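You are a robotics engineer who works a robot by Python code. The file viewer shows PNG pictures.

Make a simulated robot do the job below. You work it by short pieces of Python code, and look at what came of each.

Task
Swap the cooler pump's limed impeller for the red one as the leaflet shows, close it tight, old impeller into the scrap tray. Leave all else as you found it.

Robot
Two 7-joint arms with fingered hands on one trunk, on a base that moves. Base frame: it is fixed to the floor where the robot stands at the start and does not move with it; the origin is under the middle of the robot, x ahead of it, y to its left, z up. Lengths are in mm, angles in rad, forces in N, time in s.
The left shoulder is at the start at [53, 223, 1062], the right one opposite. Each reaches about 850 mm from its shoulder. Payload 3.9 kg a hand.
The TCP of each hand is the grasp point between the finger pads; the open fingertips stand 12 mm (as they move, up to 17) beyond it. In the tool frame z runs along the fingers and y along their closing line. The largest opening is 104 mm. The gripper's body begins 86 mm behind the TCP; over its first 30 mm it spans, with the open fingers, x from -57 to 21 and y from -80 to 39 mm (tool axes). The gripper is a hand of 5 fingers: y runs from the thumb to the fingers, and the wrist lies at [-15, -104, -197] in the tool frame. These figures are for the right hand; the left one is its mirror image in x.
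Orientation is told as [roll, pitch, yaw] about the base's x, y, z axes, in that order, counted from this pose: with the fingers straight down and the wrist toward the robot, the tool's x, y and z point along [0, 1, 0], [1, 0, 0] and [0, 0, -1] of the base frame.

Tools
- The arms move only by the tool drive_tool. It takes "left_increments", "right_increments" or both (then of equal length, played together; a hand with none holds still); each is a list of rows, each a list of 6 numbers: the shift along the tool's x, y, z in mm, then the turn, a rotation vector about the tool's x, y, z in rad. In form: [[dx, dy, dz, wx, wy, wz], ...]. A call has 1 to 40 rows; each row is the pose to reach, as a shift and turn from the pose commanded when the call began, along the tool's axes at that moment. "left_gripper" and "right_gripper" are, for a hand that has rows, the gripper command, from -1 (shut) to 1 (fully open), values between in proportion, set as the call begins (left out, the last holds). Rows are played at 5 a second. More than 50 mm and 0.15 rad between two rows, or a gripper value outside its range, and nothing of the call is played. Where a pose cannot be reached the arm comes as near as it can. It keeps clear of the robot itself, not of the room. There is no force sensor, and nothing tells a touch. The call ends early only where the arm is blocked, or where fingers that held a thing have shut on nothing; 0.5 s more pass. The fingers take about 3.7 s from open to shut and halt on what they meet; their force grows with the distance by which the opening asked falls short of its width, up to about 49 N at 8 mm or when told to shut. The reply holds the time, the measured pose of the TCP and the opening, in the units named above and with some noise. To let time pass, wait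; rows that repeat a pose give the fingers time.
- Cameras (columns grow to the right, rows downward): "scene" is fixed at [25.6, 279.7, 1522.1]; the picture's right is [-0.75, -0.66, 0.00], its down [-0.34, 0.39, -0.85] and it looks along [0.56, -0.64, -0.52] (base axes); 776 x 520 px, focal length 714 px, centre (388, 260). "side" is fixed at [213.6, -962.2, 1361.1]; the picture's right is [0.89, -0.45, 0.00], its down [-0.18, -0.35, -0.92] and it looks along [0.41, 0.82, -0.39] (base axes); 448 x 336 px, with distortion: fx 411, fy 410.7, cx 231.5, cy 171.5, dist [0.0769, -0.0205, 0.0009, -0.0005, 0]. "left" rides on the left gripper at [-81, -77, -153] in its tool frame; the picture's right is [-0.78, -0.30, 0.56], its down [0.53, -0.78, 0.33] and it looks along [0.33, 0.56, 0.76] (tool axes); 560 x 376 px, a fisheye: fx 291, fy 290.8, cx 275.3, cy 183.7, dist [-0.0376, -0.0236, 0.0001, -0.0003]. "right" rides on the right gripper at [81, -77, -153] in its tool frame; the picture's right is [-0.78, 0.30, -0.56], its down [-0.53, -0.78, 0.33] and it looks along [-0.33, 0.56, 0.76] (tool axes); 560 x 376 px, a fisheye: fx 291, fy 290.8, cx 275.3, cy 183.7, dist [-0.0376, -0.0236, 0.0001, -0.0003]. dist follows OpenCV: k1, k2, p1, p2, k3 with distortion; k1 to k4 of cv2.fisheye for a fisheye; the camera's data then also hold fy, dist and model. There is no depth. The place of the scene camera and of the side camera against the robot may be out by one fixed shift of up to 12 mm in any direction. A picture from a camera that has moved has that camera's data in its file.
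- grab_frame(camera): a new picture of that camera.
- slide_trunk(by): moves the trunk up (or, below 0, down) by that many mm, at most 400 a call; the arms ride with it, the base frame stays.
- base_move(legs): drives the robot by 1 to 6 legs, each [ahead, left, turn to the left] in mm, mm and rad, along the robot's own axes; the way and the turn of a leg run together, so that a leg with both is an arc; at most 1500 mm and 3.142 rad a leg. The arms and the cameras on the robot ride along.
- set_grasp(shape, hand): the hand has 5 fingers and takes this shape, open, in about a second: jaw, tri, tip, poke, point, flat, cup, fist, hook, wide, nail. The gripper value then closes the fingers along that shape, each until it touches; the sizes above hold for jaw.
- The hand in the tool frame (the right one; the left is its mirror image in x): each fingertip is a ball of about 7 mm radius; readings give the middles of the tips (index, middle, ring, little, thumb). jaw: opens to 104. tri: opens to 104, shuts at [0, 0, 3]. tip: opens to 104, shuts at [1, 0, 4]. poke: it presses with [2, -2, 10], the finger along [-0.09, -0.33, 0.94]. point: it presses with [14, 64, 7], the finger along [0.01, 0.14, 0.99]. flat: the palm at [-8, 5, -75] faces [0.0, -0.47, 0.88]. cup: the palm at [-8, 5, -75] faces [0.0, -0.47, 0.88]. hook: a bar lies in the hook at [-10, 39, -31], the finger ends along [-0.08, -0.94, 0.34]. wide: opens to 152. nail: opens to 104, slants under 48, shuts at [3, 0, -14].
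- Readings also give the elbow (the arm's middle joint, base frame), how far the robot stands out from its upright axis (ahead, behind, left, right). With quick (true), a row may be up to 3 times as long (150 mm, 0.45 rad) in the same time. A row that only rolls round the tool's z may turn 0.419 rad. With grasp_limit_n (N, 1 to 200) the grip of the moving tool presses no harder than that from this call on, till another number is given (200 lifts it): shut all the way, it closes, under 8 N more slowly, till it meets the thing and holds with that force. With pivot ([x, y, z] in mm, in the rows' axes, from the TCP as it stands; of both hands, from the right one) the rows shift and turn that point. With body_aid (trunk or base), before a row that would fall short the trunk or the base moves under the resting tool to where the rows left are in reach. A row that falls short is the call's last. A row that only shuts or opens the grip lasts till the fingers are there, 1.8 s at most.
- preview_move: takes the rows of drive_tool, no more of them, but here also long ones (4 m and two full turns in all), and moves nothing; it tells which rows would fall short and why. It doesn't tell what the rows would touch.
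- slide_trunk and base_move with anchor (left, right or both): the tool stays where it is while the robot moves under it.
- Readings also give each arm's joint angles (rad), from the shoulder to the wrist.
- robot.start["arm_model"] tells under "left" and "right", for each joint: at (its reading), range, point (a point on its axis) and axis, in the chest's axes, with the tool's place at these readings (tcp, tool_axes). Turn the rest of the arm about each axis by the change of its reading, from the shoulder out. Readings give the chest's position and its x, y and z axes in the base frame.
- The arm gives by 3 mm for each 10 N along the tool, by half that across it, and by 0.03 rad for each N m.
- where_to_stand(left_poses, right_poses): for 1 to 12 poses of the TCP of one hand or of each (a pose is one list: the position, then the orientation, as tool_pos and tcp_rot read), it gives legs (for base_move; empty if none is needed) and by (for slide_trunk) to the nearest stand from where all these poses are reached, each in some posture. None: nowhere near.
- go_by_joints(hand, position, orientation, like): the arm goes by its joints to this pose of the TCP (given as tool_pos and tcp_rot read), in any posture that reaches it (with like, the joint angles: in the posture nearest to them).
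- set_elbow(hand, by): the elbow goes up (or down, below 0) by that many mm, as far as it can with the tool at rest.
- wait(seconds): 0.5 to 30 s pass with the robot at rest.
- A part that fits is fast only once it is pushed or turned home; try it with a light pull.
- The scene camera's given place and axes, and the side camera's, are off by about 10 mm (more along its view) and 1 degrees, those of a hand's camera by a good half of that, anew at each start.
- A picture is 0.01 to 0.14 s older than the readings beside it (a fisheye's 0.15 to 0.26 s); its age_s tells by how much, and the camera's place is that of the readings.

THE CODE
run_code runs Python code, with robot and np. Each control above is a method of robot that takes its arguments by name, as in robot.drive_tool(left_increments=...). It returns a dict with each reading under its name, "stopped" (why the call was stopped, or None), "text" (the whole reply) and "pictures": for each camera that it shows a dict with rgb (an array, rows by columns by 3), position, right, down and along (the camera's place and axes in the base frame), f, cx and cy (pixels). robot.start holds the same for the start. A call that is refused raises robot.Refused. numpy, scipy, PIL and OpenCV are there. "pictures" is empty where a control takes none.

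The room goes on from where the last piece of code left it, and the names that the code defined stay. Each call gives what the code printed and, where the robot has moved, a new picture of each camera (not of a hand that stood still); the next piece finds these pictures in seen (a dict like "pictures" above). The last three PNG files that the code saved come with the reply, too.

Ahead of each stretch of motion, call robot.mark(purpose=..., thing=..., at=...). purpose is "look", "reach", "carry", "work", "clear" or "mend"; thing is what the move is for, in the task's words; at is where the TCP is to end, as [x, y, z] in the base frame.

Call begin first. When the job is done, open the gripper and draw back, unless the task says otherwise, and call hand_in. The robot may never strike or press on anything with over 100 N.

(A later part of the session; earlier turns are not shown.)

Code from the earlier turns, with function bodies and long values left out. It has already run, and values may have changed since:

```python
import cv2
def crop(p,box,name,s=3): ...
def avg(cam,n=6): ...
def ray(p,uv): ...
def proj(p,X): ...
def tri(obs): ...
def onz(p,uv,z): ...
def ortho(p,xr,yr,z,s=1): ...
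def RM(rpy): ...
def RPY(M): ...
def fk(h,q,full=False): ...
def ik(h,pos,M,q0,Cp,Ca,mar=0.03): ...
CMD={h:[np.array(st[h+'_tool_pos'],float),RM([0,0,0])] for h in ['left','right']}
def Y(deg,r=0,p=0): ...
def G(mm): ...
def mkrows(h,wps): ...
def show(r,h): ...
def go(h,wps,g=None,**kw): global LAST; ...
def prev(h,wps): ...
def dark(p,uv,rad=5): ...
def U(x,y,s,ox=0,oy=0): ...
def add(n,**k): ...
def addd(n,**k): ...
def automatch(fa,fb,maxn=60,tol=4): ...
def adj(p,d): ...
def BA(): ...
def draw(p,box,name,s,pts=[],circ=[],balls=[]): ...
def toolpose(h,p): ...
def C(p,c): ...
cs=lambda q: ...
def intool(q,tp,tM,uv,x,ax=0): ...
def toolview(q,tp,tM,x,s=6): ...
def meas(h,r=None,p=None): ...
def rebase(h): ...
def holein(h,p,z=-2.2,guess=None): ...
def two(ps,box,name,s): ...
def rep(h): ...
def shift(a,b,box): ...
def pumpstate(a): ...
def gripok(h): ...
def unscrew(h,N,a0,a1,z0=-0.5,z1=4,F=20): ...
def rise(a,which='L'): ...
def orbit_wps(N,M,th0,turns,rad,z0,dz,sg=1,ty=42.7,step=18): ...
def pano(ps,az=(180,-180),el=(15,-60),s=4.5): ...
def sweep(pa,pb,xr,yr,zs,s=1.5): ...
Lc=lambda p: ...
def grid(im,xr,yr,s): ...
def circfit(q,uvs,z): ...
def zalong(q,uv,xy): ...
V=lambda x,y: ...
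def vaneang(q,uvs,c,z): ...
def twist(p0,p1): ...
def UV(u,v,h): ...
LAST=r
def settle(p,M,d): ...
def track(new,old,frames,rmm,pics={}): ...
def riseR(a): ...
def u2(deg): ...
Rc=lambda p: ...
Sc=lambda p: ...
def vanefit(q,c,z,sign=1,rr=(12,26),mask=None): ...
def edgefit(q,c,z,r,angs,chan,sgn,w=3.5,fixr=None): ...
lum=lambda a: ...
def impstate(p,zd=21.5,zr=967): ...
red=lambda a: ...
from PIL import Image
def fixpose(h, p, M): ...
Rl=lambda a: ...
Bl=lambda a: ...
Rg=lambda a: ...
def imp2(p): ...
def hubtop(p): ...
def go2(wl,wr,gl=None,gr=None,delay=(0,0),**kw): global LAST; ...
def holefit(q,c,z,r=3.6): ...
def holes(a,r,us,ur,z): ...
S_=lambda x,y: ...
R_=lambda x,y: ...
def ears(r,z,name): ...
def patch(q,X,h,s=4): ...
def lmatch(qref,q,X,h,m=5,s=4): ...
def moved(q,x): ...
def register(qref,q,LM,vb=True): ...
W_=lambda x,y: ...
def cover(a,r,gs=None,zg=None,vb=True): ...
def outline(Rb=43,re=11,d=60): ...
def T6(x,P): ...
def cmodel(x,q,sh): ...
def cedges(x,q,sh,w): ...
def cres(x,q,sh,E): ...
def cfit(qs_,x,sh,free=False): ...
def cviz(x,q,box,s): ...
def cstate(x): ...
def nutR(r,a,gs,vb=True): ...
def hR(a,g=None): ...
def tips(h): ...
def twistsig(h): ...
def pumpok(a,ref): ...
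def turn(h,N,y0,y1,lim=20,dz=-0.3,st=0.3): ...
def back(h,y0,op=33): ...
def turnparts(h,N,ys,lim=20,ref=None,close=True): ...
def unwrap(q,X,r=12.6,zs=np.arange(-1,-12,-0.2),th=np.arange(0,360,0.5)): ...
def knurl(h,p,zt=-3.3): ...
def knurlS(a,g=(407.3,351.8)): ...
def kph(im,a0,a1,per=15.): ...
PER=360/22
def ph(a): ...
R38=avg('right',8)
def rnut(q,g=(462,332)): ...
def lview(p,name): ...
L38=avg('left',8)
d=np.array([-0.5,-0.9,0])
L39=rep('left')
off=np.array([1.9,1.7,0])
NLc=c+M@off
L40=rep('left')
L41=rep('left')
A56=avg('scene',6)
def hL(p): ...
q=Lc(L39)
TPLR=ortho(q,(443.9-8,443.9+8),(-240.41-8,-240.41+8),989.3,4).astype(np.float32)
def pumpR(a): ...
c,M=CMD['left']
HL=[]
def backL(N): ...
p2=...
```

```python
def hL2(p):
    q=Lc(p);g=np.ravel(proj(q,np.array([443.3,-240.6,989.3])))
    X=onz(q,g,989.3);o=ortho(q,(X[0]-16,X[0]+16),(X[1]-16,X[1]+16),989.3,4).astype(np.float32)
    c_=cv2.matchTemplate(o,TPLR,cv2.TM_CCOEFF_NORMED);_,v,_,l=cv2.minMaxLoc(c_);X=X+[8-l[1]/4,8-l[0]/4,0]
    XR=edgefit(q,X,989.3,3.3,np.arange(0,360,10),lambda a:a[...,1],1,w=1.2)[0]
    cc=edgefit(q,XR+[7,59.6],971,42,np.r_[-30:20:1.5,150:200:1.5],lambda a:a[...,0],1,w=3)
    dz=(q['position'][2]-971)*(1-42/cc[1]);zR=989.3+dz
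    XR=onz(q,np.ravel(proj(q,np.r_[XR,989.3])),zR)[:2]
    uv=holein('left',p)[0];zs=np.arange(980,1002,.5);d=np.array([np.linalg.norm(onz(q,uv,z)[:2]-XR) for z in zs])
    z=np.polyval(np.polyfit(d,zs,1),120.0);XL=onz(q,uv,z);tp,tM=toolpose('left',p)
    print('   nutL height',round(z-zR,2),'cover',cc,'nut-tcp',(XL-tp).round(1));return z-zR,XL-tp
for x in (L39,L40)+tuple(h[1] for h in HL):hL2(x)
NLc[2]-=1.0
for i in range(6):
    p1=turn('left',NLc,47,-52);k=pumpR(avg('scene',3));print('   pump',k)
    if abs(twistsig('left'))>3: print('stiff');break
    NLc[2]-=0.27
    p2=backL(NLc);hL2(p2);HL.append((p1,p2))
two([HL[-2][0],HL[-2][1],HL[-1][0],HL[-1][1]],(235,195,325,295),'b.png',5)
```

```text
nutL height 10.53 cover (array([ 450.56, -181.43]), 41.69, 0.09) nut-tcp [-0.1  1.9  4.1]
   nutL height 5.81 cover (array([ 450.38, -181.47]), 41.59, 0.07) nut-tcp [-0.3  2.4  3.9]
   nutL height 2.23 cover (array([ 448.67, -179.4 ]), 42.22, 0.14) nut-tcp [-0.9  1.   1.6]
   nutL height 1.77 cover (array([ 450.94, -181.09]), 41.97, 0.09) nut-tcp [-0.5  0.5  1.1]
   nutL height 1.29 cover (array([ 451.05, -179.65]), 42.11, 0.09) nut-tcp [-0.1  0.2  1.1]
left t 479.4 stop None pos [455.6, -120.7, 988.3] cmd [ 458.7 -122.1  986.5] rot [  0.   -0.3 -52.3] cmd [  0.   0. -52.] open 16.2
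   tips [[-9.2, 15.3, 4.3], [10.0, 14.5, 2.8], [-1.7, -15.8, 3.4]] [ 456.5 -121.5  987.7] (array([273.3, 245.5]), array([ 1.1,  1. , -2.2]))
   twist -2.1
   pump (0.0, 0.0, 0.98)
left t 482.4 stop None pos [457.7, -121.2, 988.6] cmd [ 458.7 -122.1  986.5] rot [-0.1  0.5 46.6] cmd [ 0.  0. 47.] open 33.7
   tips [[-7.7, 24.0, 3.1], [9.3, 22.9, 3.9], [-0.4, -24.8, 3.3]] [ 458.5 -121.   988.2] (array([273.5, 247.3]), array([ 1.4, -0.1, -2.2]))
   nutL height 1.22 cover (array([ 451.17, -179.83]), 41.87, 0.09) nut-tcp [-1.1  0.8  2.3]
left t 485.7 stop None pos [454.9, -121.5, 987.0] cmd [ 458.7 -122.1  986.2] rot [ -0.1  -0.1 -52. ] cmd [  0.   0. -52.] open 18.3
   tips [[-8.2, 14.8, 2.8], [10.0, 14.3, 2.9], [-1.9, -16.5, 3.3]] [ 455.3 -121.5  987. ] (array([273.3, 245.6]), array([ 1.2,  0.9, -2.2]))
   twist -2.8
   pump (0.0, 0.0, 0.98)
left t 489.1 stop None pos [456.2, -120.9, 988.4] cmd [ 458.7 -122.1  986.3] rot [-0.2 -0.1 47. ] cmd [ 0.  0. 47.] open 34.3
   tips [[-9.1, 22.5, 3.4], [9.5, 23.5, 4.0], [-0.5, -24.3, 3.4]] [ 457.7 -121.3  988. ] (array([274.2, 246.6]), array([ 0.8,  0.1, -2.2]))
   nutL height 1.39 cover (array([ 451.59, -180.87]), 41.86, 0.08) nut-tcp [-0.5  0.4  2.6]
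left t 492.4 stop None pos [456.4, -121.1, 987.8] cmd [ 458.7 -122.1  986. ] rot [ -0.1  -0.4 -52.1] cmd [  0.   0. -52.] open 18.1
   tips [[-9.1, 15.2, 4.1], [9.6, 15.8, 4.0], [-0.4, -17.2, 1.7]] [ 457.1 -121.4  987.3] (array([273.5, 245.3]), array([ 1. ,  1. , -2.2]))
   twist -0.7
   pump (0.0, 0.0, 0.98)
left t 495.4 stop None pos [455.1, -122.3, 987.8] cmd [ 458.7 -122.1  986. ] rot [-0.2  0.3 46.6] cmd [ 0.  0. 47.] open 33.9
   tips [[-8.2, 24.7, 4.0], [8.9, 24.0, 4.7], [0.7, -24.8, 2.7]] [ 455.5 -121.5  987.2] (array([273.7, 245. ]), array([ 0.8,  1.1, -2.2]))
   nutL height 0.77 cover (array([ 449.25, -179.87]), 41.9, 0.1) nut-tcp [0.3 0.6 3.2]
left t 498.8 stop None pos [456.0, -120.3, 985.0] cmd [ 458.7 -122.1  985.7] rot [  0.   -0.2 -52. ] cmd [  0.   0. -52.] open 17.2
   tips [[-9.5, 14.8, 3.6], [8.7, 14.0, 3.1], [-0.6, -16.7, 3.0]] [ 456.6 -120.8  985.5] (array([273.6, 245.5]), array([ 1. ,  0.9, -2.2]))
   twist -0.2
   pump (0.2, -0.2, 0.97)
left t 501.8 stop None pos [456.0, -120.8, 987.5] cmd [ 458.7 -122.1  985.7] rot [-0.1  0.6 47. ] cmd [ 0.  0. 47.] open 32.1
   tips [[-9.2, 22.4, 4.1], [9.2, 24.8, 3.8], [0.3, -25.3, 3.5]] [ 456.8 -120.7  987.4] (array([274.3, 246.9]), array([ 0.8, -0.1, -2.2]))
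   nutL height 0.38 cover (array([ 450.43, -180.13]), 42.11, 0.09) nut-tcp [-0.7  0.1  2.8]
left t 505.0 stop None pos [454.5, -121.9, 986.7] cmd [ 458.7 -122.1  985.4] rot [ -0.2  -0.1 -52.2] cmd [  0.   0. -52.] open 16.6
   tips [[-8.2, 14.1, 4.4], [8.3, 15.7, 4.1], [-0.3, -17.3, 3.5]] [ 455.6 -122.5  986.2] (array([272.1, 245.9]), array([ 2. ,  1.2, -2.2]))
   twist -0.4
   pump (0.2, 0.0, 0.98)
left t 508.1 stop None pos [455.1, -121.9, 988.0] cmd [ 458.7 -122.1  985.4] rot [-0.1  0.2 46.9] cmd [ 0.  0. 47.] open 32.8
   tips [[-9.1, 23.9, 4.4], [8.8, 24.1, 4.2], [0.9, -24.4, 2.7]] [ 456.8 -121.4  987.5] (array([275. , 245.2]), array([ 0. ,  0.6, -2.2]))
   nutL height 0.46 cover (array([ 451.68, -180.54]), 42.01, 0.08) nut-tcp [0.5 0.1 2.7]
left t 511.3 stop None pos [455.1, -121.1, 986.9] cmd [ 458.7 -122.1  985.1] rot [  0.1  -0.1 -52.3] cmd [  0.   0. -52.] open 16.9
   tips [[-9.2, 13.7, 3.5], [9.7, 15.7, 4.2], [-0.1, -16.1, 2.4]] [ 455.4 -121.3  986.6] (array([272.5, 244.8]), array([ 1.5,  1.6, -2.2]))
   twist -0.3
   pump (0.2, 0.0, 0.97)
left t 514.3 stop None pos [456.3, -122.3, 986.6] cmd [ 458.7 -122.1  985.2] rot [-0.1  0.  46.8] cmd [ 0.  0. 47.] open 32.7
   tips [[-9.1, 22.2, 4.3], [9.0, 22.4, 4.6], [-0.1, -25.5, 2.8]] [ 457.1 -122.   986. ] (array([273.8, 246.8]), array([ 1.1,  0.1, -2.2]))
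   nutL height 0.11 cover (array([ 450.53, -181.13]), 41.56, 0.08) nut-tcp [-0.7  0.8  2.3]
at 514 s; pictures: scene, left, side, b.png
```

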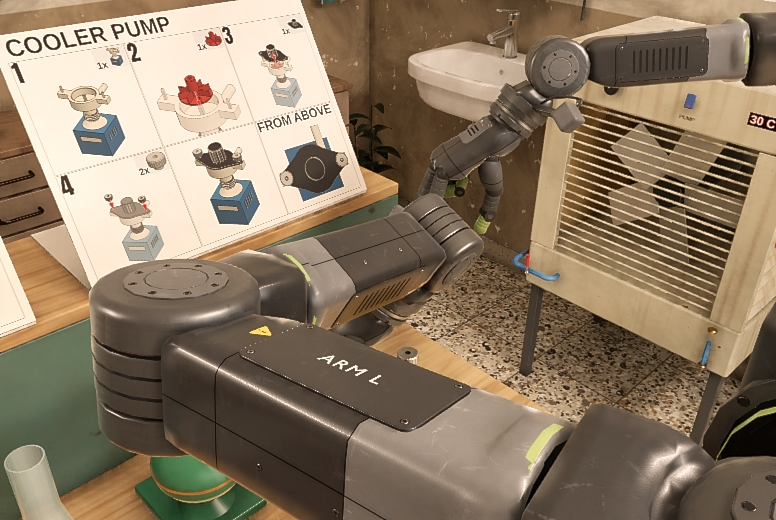

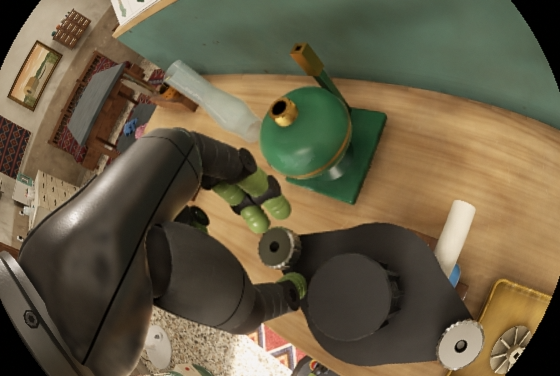

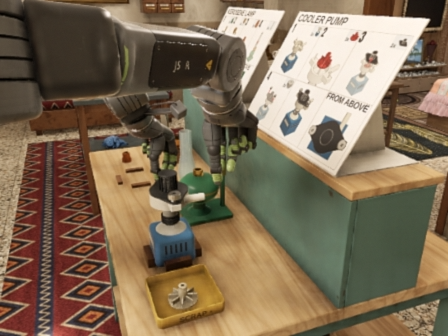

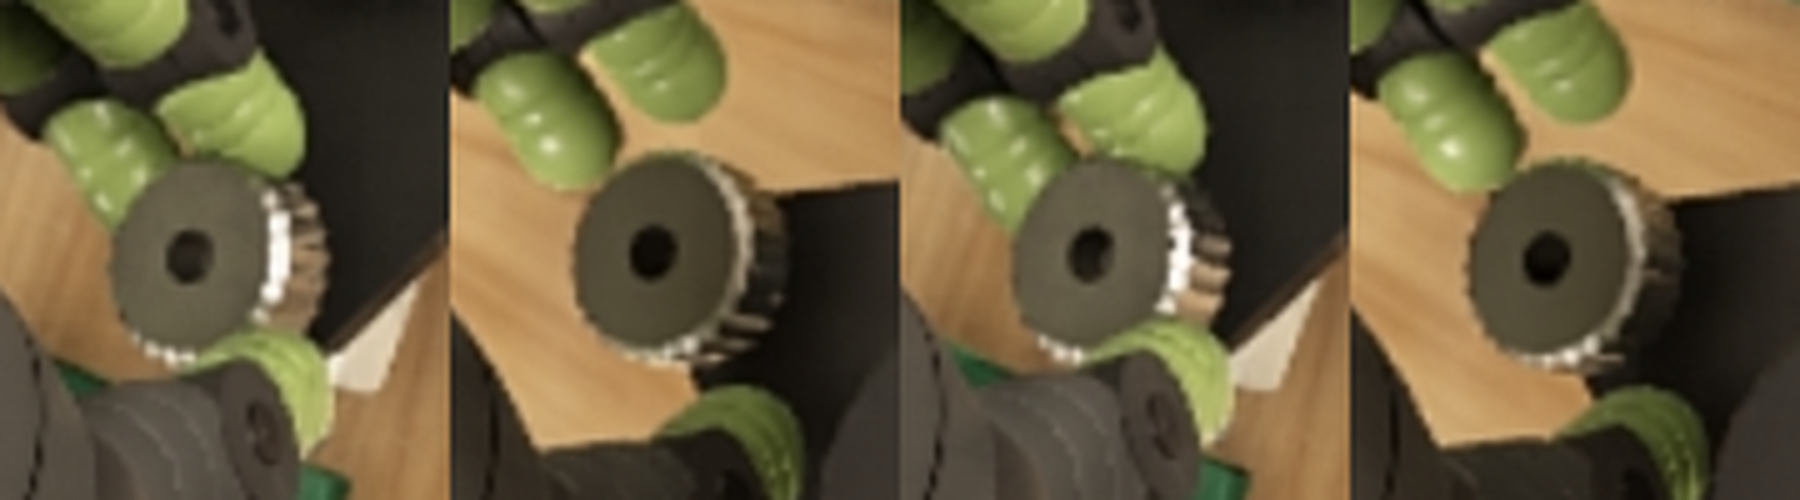

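```python
for n in ['L%d'%i for i in range(1,24)]+['Lq']:
    x=globals()[n];tp,tM=toolpose('left',x);yaw=np.degrees(np.arctan2(tM[1,1],tM[0,1]))
    print(n,tp.round(1),round(yaw),{k:x[k] for k in x if k in('t','time')})
    if abs(tp[1]+121)<8 and yaw>20 and tp[2]<1000:
        try: hL2(x)
        except Exception as e: print(e)
print([round(hL(h[1])[0],1) for h in HL])
```

```text
L1 [ 469.5  -88.6 1066.2] -28 {}
L2 [ 447.5 -121.1 1046.6] -55 {}
L3 [ 456.6 -121.1  988.2] -49 {}
L4 [ 453.8 -120.4  987.9] -49 {}
L5 [ 457.  -120.3  988. ] 45 {}
   nutL height -1.76 cover (array([ 450.32, -174.66]), 42.5, 0.08) nut-tcp [-1.9  5.7  1.4]
L6 [ 454.4 -120.4  986.2] 45 {}
   nutL height -0.6 cover (array([ 450.16, -180.72]), 41.78, 0.06) nut-tcp [ 0.8 -0.3  1.7]
L7 [ 453.9 -121.7  985.1] -49 {}
L8 [ 454.3 -121.8  984.9] -49 {}
L9 [ 454.3 -120.5  986.3] 45 {}
   nutL height -0.6 cover (array([ 450.4 , -179.02]), 42.05, 0.08) nut-tcp [-0.   1.4  2.6]
L10 [ 454.7 -120.8  985.8] 45 {}
   nutL height 0.49 cover (array([ 450.09, -179.42]), 41.97, 0.06) nut-tcp [0.9 1.3 3.9]
L11 [ 424.5   19.4 1019.9] 45 {}
L12 [418.6  25.9 834.6] 0 {}
L13 [418.1  25.4 812.6] 0 {}
L14 [ 417.3   24.6 1038.4] 0 {}
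L15 [239.  330.5 796.8] -25 {}
L16 [ 758.   720.8 1068.5] -138 {}
L17 [1281.3  714.2 1067.4] -135 {}
L18 [1094.7  450.9  949.4] -138 {}
L19 [1031.8  392.2  867.8] -140 {}
L20 [1030.   390.5  831.3] -140 {}
L21 [1028.7  391.5  826.5] -140 {}
L22 [1030.4  391.2  850.9] -140 {}
L23 [ 380.8  151.4 1121.6] -42 {}
Lq [ 476.2 -102.5  991.3] 40 {}
   nutL above right nut 3.2 at [ 455.4 -119.9] R [ 442.64 -239.17] 0.99 nut-tcp [-0.9  0.9  1.7]
   nutL above right nut 1.66 at [ 457.3 -121.3] R [ 444.86 -240.61] 0.99 nut-tcp [-0.5  0.5  1.1]
   nutL above right nut 1.75 at [ 458.3 -120. ] R [ 444.6  -239.23] 0.99 nut-tcp [-0.1  0.2  1.1]
   nutL above right nut 0.64 at [ 458.1 -119.9] R [ 444.77 -239.15] 0.99 nut-tcp [-1.1  0.9  2.2]
   nutL above right nut 0.78 at [ 458.7 -121.3] R [ 444.93 -240.46] 0.99 nut-tcp [-0.5  0.4  2.5]
   nutL above right nut 0.33 at [ 456.1 -119.9] R [ 442.91 -239.17] 0.99 nut-tcp [0.2 0.7 3.1]
   nutL above right nut 0.83 at [ 457.  -120.5] R [ 444.35 -239.82] 0.99 nut-tcp [-0.7  0.1  2.8]
   nutL above right nut 0.56 at [ 458.9 -121. ] R [ 445.01 -240.14] 0.99 nut-tcp [ 0.5 -0.   2.8]
   nutL above right nut -1.91 at [ 457.1 -120.8] R [ 444.2  -240.08] 0.99 nut-tcp [-0.7  1.   2. ]
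[np.float64(3.2), np.float64(1.7), np.float64(1.7), np.float64(0.6), np.float64(0.8), np.float64(0.3), np.float64(0.8), np.float64(0.6), np.float64(-1.9)]
at 514 s; pictures: none, as the robot has not moved
```

```python
NLc[2]-=0.3
for i in range(4):
    p1=turn('left',NLc,47,-52);k=pumpR(avg('scene',3));print('   pump',k)
    if abs(twistsig('left'))>3.5 or np.hypot(k[0],k[1])>1.2: print('stiff');HL.append((p1,p1));break
    NLc[2]-=0.27
    p2=backL(NLc);hL2(p2);HL.append((p1,p2))
two([HL[-2][0],HL[-2][1],HL[-1][0],HL[-1][1]],(235,195,325,295),'b.png',5)
```

```text
left t 517.4 stop None pos [455.1, -120.1, 985.7] cmd [ 458.7 -122.1  984.6] rot [ -0.2  -0.2 -52.2] cmd [  0.   0. -52.] open 17.8
   tips [[-9.5, 15.2, 4.0], [8.5, 15.5, 3.2], [-0.4, -15.7, 2.6]] [ 456.2 -120.3  986. ] (array([272.5, 243.5]), array([ 1.2,  2.4, -2.2]))
   twist 0.1
   pump (0.2, 0.0, 0.97)
left t 520.4 stop None pos [454.9, -120.4, 985.7] cmd [ 458.7 -122.1  984.6] rot [-0.1  0.1 47. ] cmd [ 0.  0. 47.] open 35.9
   tips [[-9.5, 23.1, 2.8], [9.9, 23.7, 2.9], [0.4, -25.3, 3.3]] [ 455.6 -120.6  985.7] (array([274., 245.]), array([ 0.6,  1.1, -2.2]))
   nutL height -0.11 cover (array([ 451.56, -180.42]), 41.94, 0.11) nut-tcp [0.4 0.3 3.4]
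left t 523.7 stop None pos [456.7, -120.8, 985.9] cmd [ 458.7 -122.1  984.3] rot [  0.   -0.2 -52.2] cmd [  0.   0. -52.] open 16.1
   tips [[-8.9, 16.0, 4.2], [10.0, 14.3, 2.6], [-0.5, -16.4, 2.3]] [ 456.6 -120.8  985.5] (array([274.6, 243.2]), array([-0.2,  1.9, -2.2]))
   twist -1.0
   pump (0.2, 0.0, 0.96)
left t 526.7 stop None pos [456.6, -120.3, 984.8] cmd [ 458.7 -122.1  984.3] rot [-0.1  0.3 46.8] cmd [ 0.  0. 47.] open 34.2
   tips [[-8.8, 24.2, 4.3], [9.4, 22.5, 4.2], [-0.3, -23.9, 2.9]] [ 458.  -120.9  984.8] (array([272.3, 246. ]), array([ 1.9,  1. , -2.2]))
   nutL height -0.69 cover (array([ 451.95, -180.83]), 42.17, 0.1) nut-tcp [-0.5  0.5  4.4]
left t 529.8 stop None pos [456.0, -119.9, 984.2] cmd [ 458.7 -122.1  984. ] rot [  0.1   0.1 -52.1] cmd [  0.   0. -52.] open 18.5
   tips [[-8.8, 16.2, 2.9], [9.8, 15.1, 3.1], [-0.4, -15.6, 1.7]] [ 456.3 -120.8  984. ] (array([272.8, 244.8]), array([ 1.3,  1.6, -2.2]))
   twist -0.9
   pump (0.2, 0.0, 0.96)
left t 532.8 stop None pos [455.6, -121.7, 986.3] cmd [ 458.7 -122.1  984.1] rot [-0.1  0.2 46.8] cmd [ 0.  0. 47.] open 33.8
   tips [[-8.8, 24.1, 4.0], [8.7, 23.5, 3.7], [0.2, -24.8, 3.6]] [ 455.9 -121.9  985.6] (array([272.8, 245.6]), array([ 1.5,  1.1, -2.2]))
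   nutL height -1.19 cover (array([ 449.31, -180.85]), 42.01, 0.09) nut-tcp [-0.2  1.1  3.1]
left t 535.8 stop None pos [454.9, -121.8, 984.3] cmd [ 458.7 -122.1  983.8] rot [ -0.1  -0.1 -52. ] cmd [  0.   0. -52.] open 16.2
   tips [[-7.4, 14.1, 4.2], [9.1, 15.9, 4.2], [-1.8, -16.0, 2.6]] [ 455.1 -121.9  984. ] (array([270.3, 245. ]), array([ 3. ,  2.3, -2.2]))
   twist -2.6
   pump (0.0, 0.0, 0.98)
left t 538.8 stop None pos [455.4, -121.3, 984.8] cmd [ 458.7 -122.1  983.8] rot [-0.2  0.1 47. ] cmd [ 0.  0. 47.] open 33.7
   tips [[-8.0, 24.2, 4.1], [8.6, 23.6, 4.5], [-1.0, -24.8, 3.4]] [ 456.4 -120.1  984.4] (array([272.6, 245.5]), array([ 1.6,  1.2, -2.2]))
   nutL height -0.95 cover (array([ 450.75, -178.3 ]), 41.94, 0.11) nut-tcp [-0.2  0.6  4.1]
at 539 s; pictures: scene, side, b.png
```

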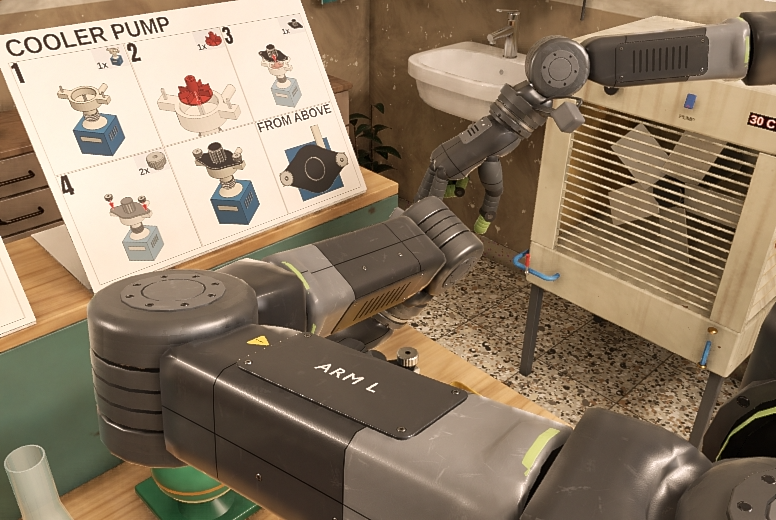

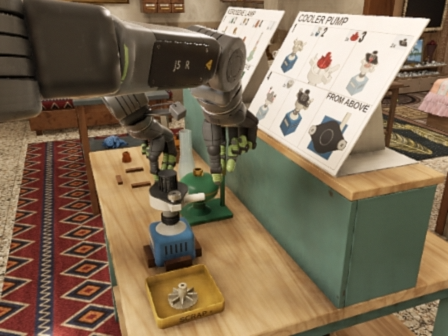

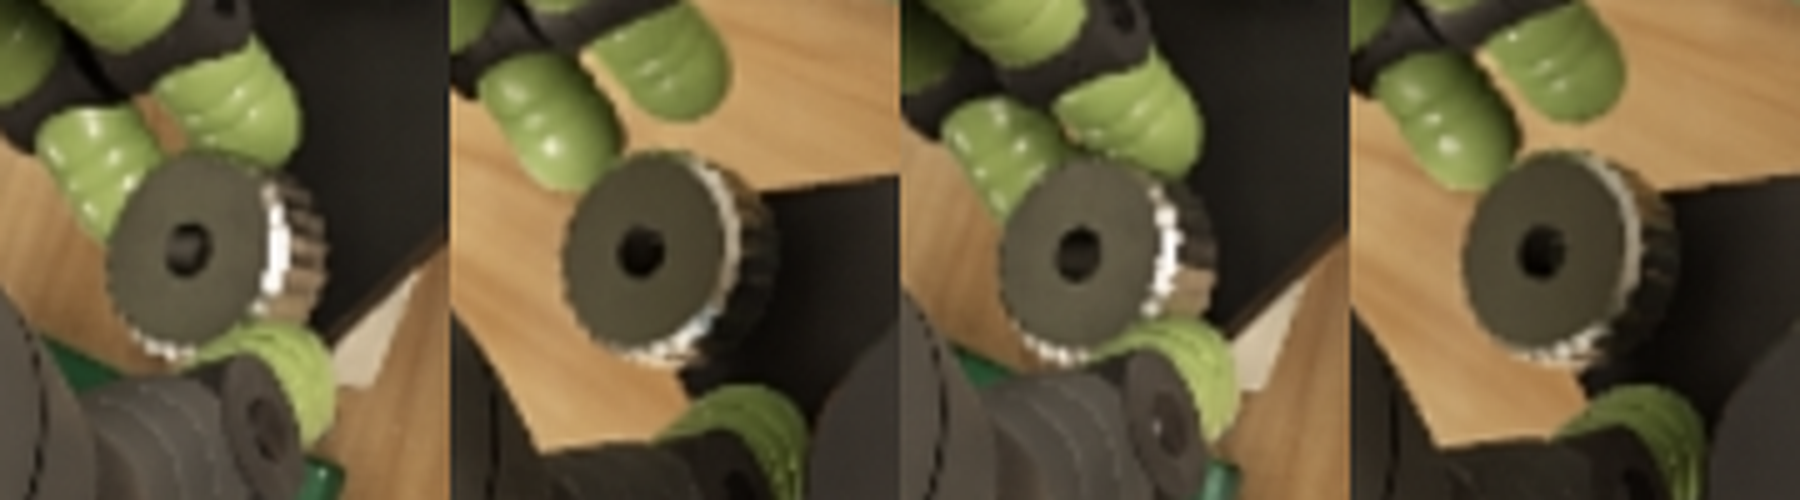

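```python
def knurlH(p,zt=3.2):
    # unwrap in the hand's frame
    q=Lc(p);tp,tM=toolpose('left',p);X=onz(q,holein('left',p)[0],tp[2]+zt);yaw=np.degrees(np.arctan2(tM[1,1],tM[0,1]))
    return unwrap(q,X,th=np.arange(0,360,0.5)+yaw)
def phH(p): return kph(knurlH(p),215,290,PER)
def partsL(ys,lim):
    out=[]
    for j,y in enumerate(ys[1:]):
        w=([(NLc,Y(ys[0]))]*4 if j==0 else [])+[(NLc+[0,0,-0.07*(j+1)],Y(y),35,0.27)]
        go('left',w,g=G(14),grasp_limit_n=lim);p=rep('left');out.append(p);t=twistsig('left');k=shift(R38,avg('right',2),(132,105,168,142));print('   twist',t,'phase in hand',phH(p),'pump',k)
        if abs(t)>5.5: print('SLIP');return out,True
    return out,False
NLc[2]=984.6
o,sl=partsL([47,2,-44,-52],24)
two(o,(235,195,325,295),'b.png',6)
Image.fromarray(np.vstack([knurlH(x) for x in o])[:,300:720]).resize((1680,110*len(o)),Image.BICUBIC).save('c.png')
```

```text
left t 541.6 stop None pos [456.5, -120.4, 985.8] cmd [ 458.7 -122.1  984.5] rot [-0.3  0.   1.8] cmd [0. 0. 2.] open 17.4
   tips [[-8.9, 14.6, 3.9], [8.6, 15.1, 3.9], [0.5, -16.1, 2.6]] [ 456.5 -120.6  985.6] (array([274.7, 244.5]), array([ 0. ,  1.1, -2.2]))
   twist 0.7 phase in hand (np.float64(5.4), np.float64(0.046)) pump (0.4, 0.6, 0.98)
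left t 542.7 stop None pos [456.0, -122.2, 985.3] cmd [ 458.7 -122.1  984.5] rot [ -0.3  -0.1 -44.1] cmd [  0.   0. -44.] open 18.1
   tips [[-9.2, 14.8, 3.2], [10.4, 14.8, 2.8], [0.5, -16.1, 2.6]] [ 456.5 -122.   985.1] (array([274. , 243.6]), array([ 0.3,  1.9, -2.2]))
   twist -0.1 phase in hand (np.float64(3.5), np.float64(0.116)) pump (-0.4, 1.2, 0.97)
left t 543.5 stop None pos [455.9, -122.1, 985.4] cmd [ 458.7 -122.1  984.4] rot [ -0.3   0.1 -51.9] cmd [  0.   0. -52.] open 16.5
   tips [[-9.2, 14.8, 3.2], [10.4, 14.8, 2.8], [0.4, -15.8, 2.1]] [ 456.8 -122.3  985.3] (array([273.2, 243.5]), array([ 0.8,  2.2, -2.2]))
   twist -0.2 phase in hand (np.float64(3.7), np.float64(0.14)) pump (0.2, 0.8, 0.96)
at 543 s; pictures: scene, left, side, b.png, c.png
```

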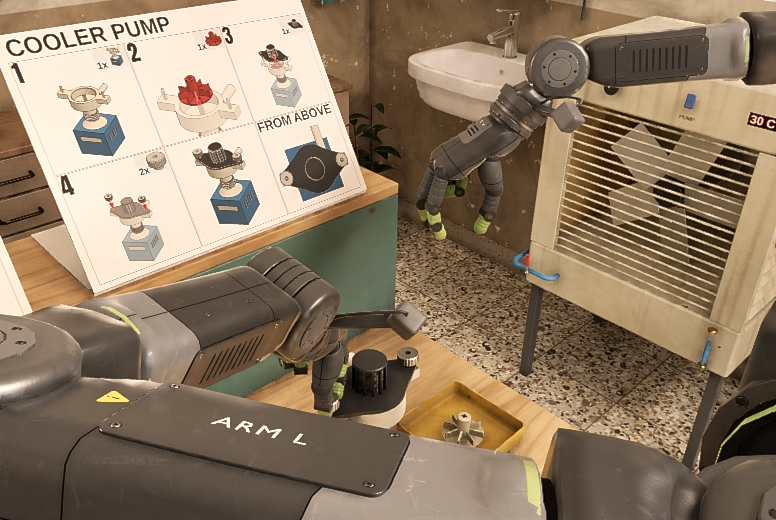

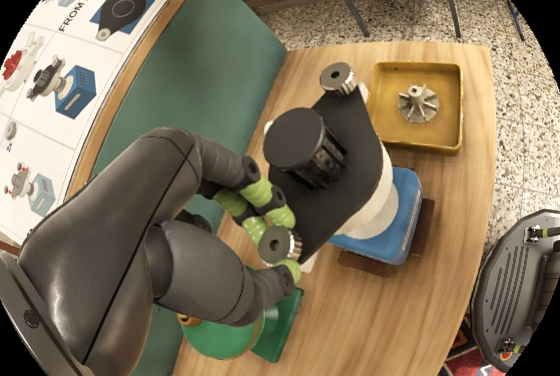

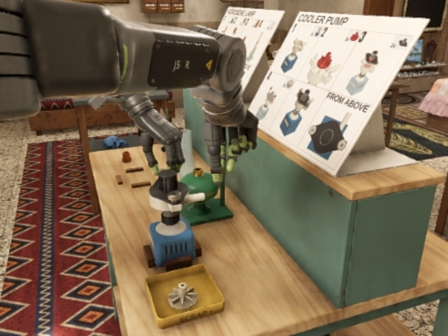

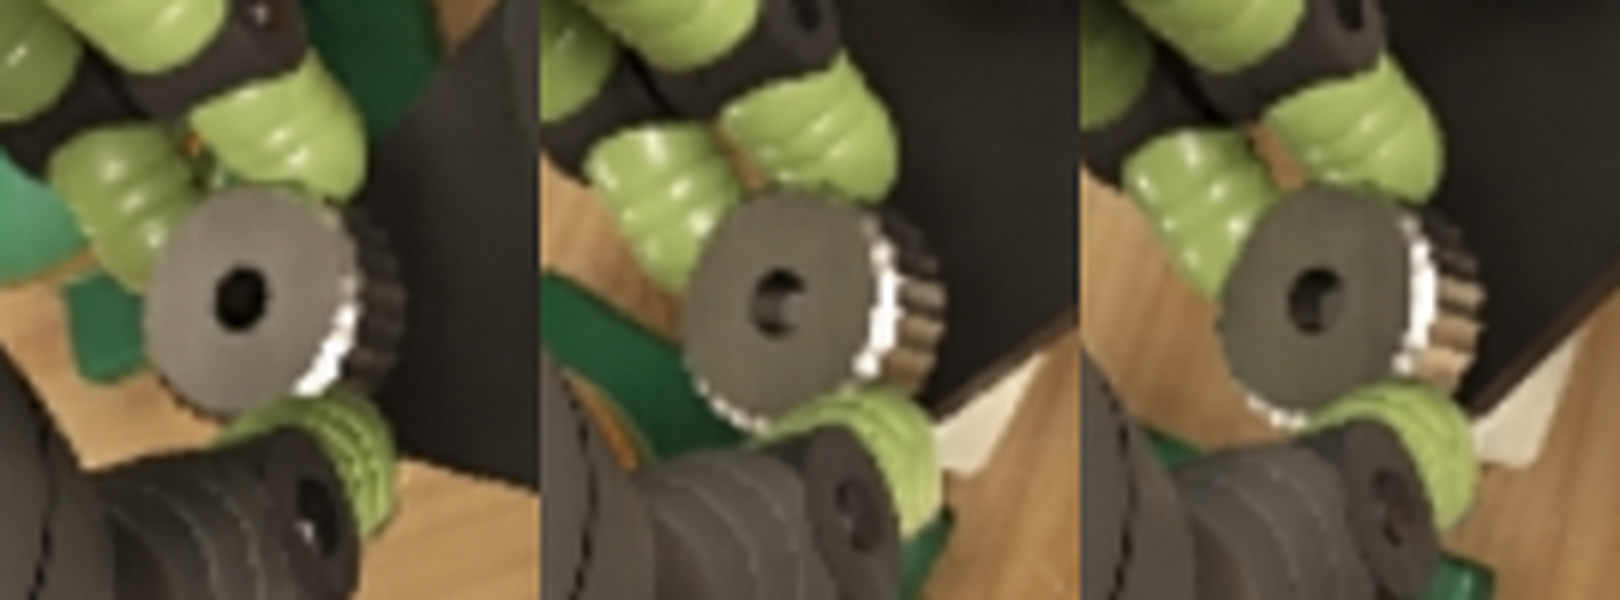

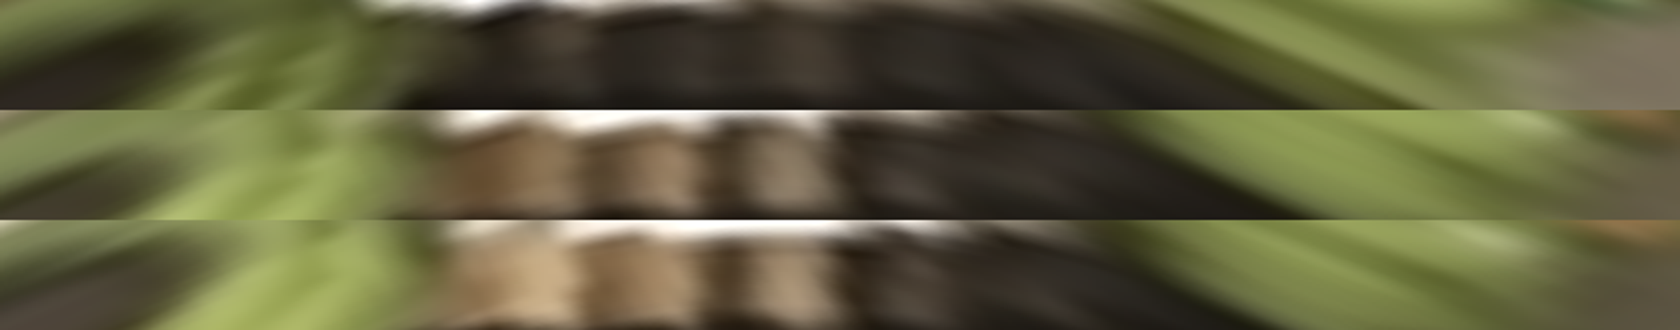

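```python
def strokeL(ys,lim):
    out=[];f0=None
    for j,y in enumerate(ys[1:]):
        w=([(NLc,Y(ys[0]))]*4 if j==0 else [])+[(NLc+[0,0,-0.07*(j+1)],Y(y),35,0.25)]
        go('left',w,g=G(14),grasp_limit_n=lim);p=rep('left');p=avg('left',6);out.append(p);t=twistsig('left');f=phH(p)
        d=0 if f0 is None else (f[0]-f0+PER/2)%PER-PER/2;f0=f[0];print('   twist',t,'phase in hand',f,'slip',round(d,1))
        if abs(t)>5.5 or abs(d)>3.5: print('SLIP');return out,True
    return out,False
for i in range(3):
    p2=backL(NLc);hL2(p2)
    o,sl=strokeL([47,30,-11,-52],24)
    if sl:break
two(o,(235,195,325,295),'b.png',6)
Image.fromarray(np.vstack([knurlH(x) for x in o])[:,300:720]).resize((1680,110*len(o)),Image.BICUBIC).save('c.png')
```

```text
left t 546.4 stop None pos [455.5, -120.8, 985.8] cmd [ 458.7 -122.1  984.6] rot [ 0.   0.4 46.9] cmd [ 0.  0. 47.] open 33.7
   tips [[-9.1, 22.7, 3.3], [9.4, 23.3, 3.6], [0.1, -25.3, 3.2]] [ 456.4 -121.   986. ] (array([273.6, 245.2]), array([ 0.9,  1. , -2.2]))
   nutL height -0.67 cover (array([ 452.4 , -180.11]), 42.11, 0.06) nut-tcp [0.2 0.9 2.8]
left t 549.1 stop None pos [454.7, -120.1, 985.3] cmd [ 458.7 -122.1  984.5] rot [-0.1  0.2 29.8] cmd [ 0.  0. 30.] open 16.9
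   tips [[-9.8, 16.1, 3.6], [9.2, 13.6, 3.1], [-2.1, -16.3, 1.7]] [ 455.9 -120.3  984.9] (array([275. , 243.8]), array([-0.3,  1.4, -2.2]))
   twist -1.8 phase in hand (np.float64(15.9), np.float64(0.003)) slip 0
left t 550.3 stop None pos [456.7, -119.4, 985.5] cmd [ 458.7 -122.1  984.5] rot [ -0.3   0.1 -11. ] cmd [  0.   0. -11.] open 17.1
   tips [[-9.8, 16.1, 3.6], [9.2, 13.9, 3.8], [-2.8, -16.0, 2.0]] [ 457.1 -119.5  985.2] (array([276.9, 243.9]), array([-1.5,  0.7, -2.2]))
   twist -2.5 phase in hand (np.float64(10.9), np.float64(0.021)) slip -5.0
SLIP
at 550 s; pictures: scene, left, side, b.png, c.png
```

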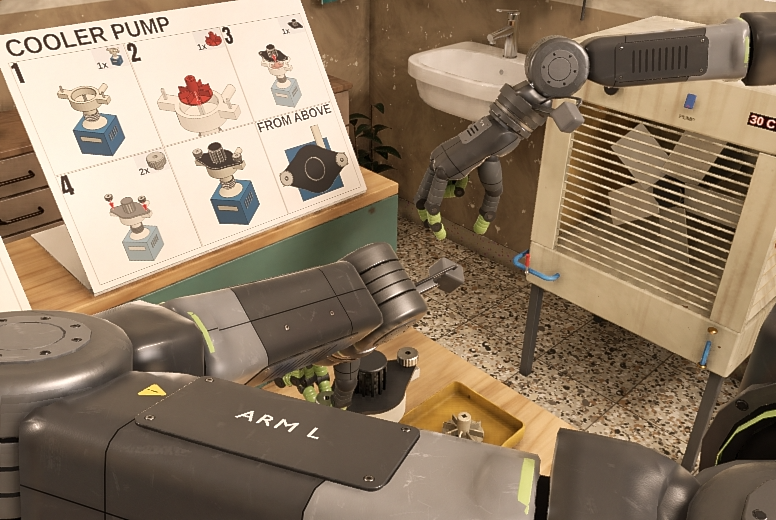

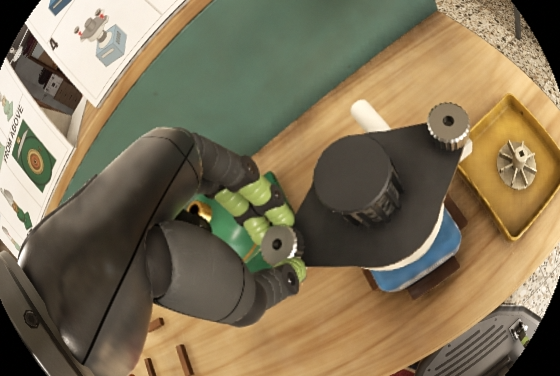

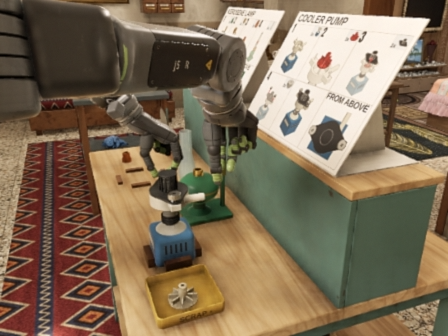

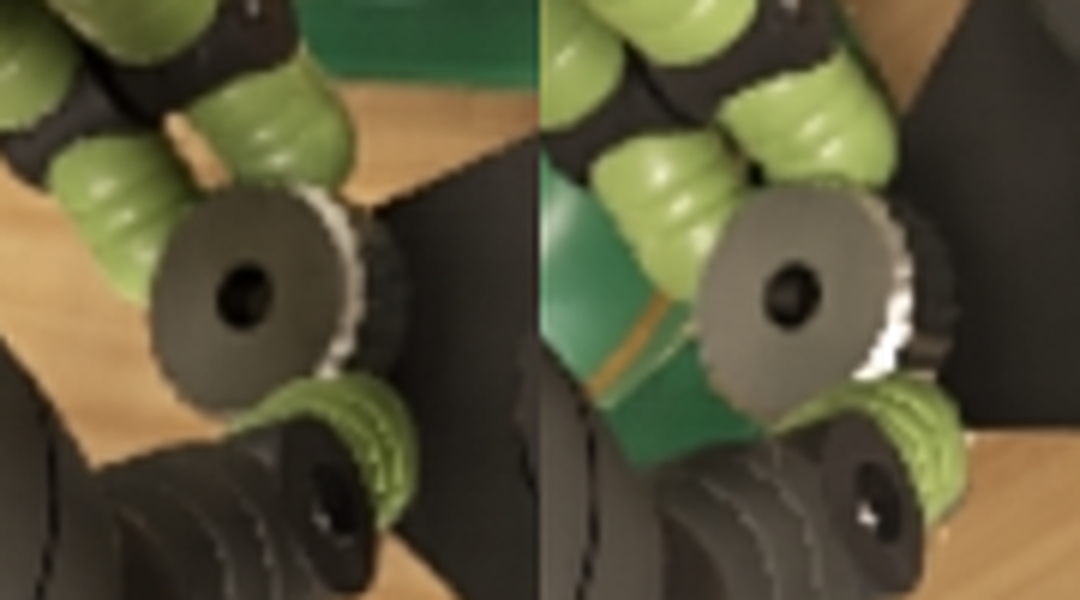

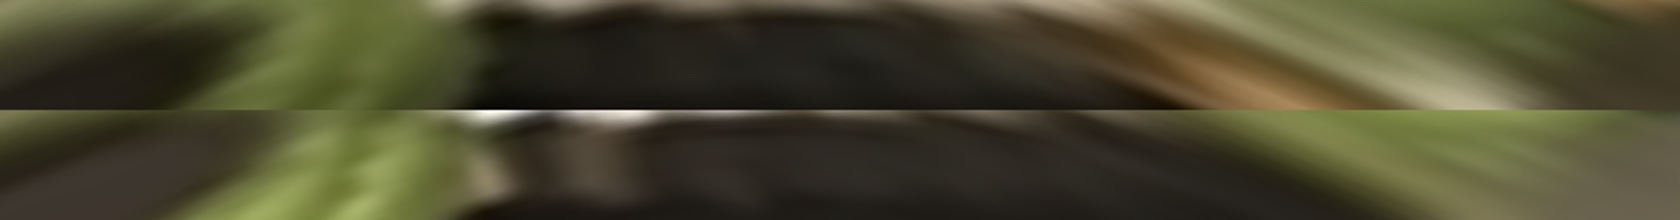

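```python
def strokeL(ys,lim,close=True):
    out=[];f0=None
    for j,y in enumerate(ys[1:]):
        w=([(NLc,Y(ys[0]))]*4 if (j==0 and close) else [])+[(NLc+[0,0,-0.07*(j+1)],Y(y),35,0.25)]
        go('left',w,g=G(14),grasp_limit_n=lim);p=rep('left');p=avg('left',6);out.append(p);t=twistsig('left');f=phH(p)
        d=0 if f0 is None else (f[0]-f0+PER/2)%PER-PER/2;f0=f[0] if (y<-20 and f[1]>0.04) else None;print('   twist',t,'phase in hand',f,'slip',round(d,1))
        if abs(t)>5.5 or abs(d)>3.5: print('SLIP');return out,True
    return out,False
o,sl=strokeL([-11,-27.5,-52],24,close=False)
for i in range(3):
    if sl:break
    p2=backL(NLc);hL2(p2)
    o,sl=strokeL([47,10,-27.5,-52],24)
two(o,(235,195,325,295),'b.png',6)
Image.fromarray(np.vstack([knurlH(x) for x in o])[:,300:720]).resize((1680,110*len(o)),Image.BICUBIC).save('c.png')
```

```text
left t 551.3 stop None pos [456.0, -119.3, 986.4] cmd [ 458.7 -122.1  984.5] rot [  0.1  -0.2 -27.6] cmd [  0.    0.  -27.5] open 17.4
   tips [[-8.9, 15.8, 3.1], [8.9, 13.5, 3.0], [-2.8, -16.0, 2.0]] [ 457.1 -120.7  985.5] (array([275.9, 243.6]), array([-0.9,  1.2, -2.2]))
   twist -2.8 phase in hand (np.float64(14.2), np.float64(0.105)) slip 0
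left t 552.3 stop None pos [453.9, -122.8, 985.5] cmd [ 458.7 -122.1  984.5] rot [ -0.2  -0.6 -52.1] cmd [  0.   0. -52.] open 17.9
   tips [[-8.6, 13.7, 1.5], [7.6, 16.9, 4.7], [-3.6, -15.3, 1.6]] [ 454.3 -123.5  985.3] (array([268.9, 248.3]), array([ 4.6,  0.8, -2.2]))
   twist -3.1 phase in hand (np.float64(4.6), np.float64(0.052)) slip 6.8
SLIP
at 552 s; pictures: scene, left, side, b.png, c.png
```

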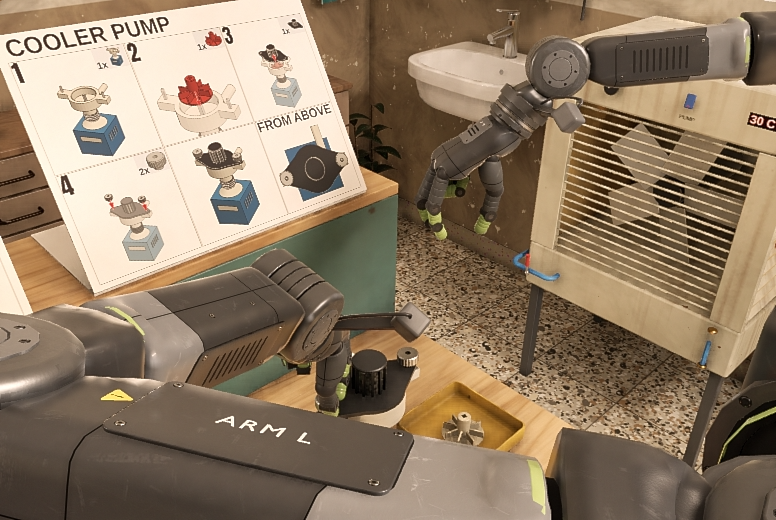

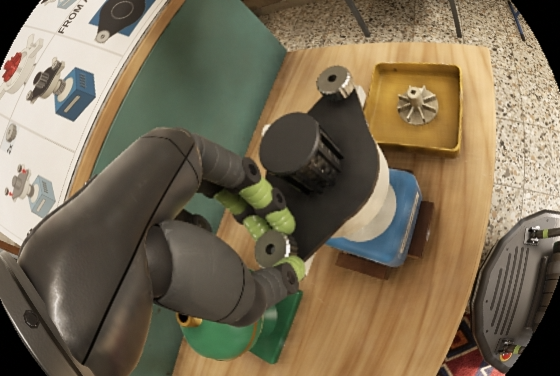

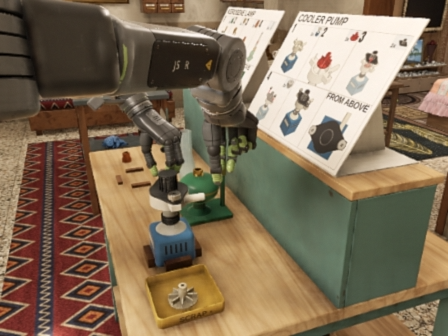

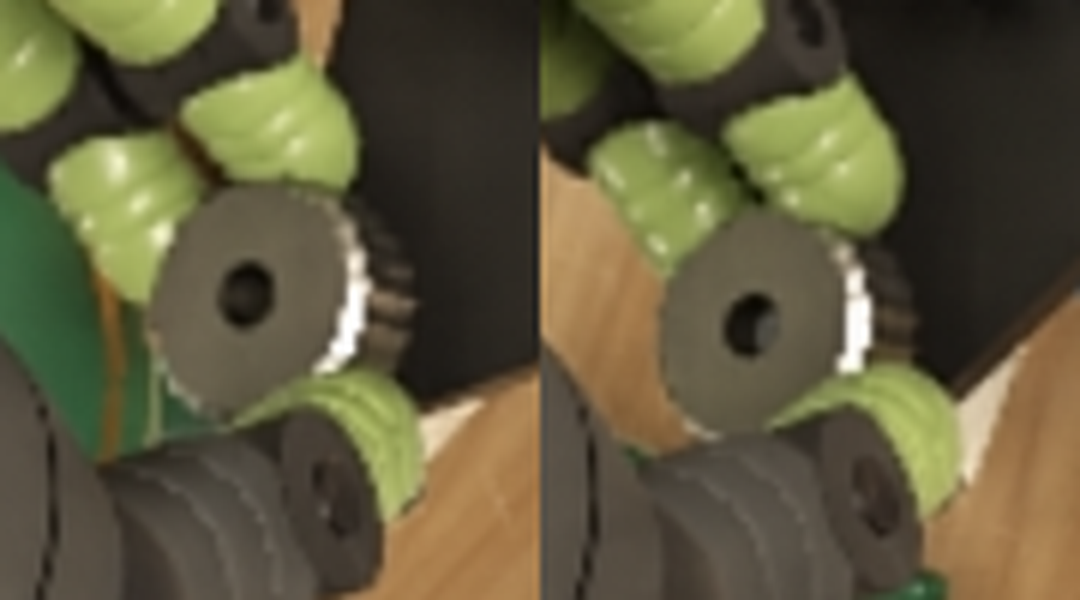

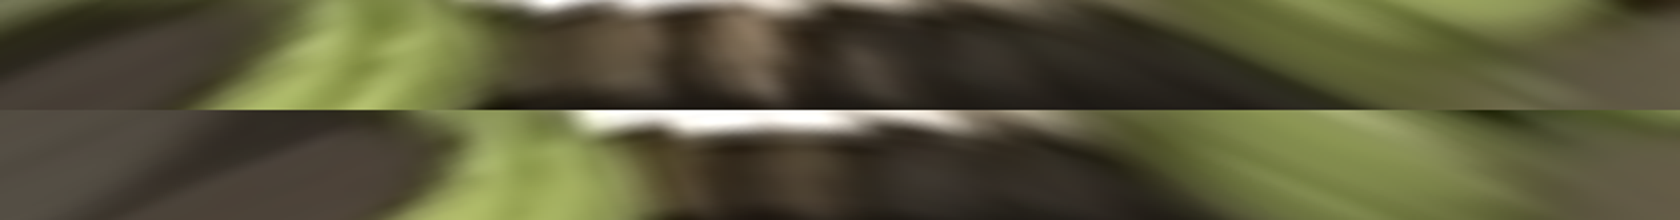

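```python
def phW(p):
    tp,tM=toolpose('left',p);yaw=np.degrees(np.arctan2(tM[1,1],tM[0,1]));f=phH(p);return round((f[0]+yaw)%PER,1),f[1]
c,M=CMD['left'];NLc[2]=984.9
go('left',[(c,M)]*4+[(NLc,Y(-24),35,0.26),(NLc,Y(-20))],g=G(33))
p0=rep('left');o=[p0];last=phW(p0);print('   world phase',last);yl=-20
for j,y in enumerate((-31,-40)):
    go('left',([(NLc,Y(-20))]*4 if j==0 else [])+[(NLc,Y(y),35,0.12)],g=G(14),grasp_limit_n=30)
    p=rep('left');p=avg('left',6);o.append(p);f=phW(p);k=pumpR(avg('scene',3));print('   twist',twistsig('left'),k,'world phase',f,'turned',round((last[0]-f[0]+3)%PER-3,1),'hand',yl-y);last=f;yl=y
    if abs(twistsig('left'))>7.5:break
two(o,(235,195,325,295),'b.png',6)
Image.fromarray(np.vstack([knurl('left',x) for x in o])[:,220:640]).resize((1680,110*len(o)),Image.BICUBIC).save('c.png')
```

```text
left t 554.9 stop None pos [456.2, -120.9, 987.0] cmd [ 458.7 -122.1  984.9] rot [ -0.5  -0.1 -20.2] cmd [  0.   0. -20.] open 33.6
   tips [[-9.0, 22.6, 4.0], [7.4, 24.6, 4.0], [0.1, -23.7, 3.8]] [ 457.  -121.2  986.7] (array([274.9, 245.6]), array([ 0.2,  0.4, -2.2]))
   world phase (np.float64(3.5), np.float64(0.056))
left t 557.3 stop None pos [456.8, -121.3, 986.0] cmd [ 458.7 -122.1  984.9] rot [ -0.1  -0.1 -30.8] cmd [  0.   0. -31.] open 17.6
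   tips [[-9.3, 15.1, 3.0], [8.9, 13.2, 3.1], [-3.9, -15.8, 2.7]] [ 457.3 -121.2  985.6] (array([276.9, 244.3]), array([-1.4,  0.5, -2.2]))
   twist -3.7 (0.2, 0.2, 0.96) world phase (np.float64(0.8), np.float64(0.108)) turned 2.7 hand 11
left t 558.3 stop None pos [456.7, -121.9, 987.0] cmd [ 458.7 -122.1  984.9] rot [ -0.2  -0.5 -39.7] cmd [  0.   0. -40.] open 17.3
   tips [[-8.3, 14.1, 3.8], [9.5, 14.3, 2.7], [-2.9, -16.4, 2.4]] [ 456.3 -122.1  986.6] (array([273.7, 245.4]), array([ 0.8,  0.9, -2.2]))
   twist -3.5 (0.2, 0.0, 0.96) world phase (np.float64(16.3), np.float64(0.052)) turned 0.9 hand 9
at 558 s; pictures: scene, left, side, b.png, c.png
```

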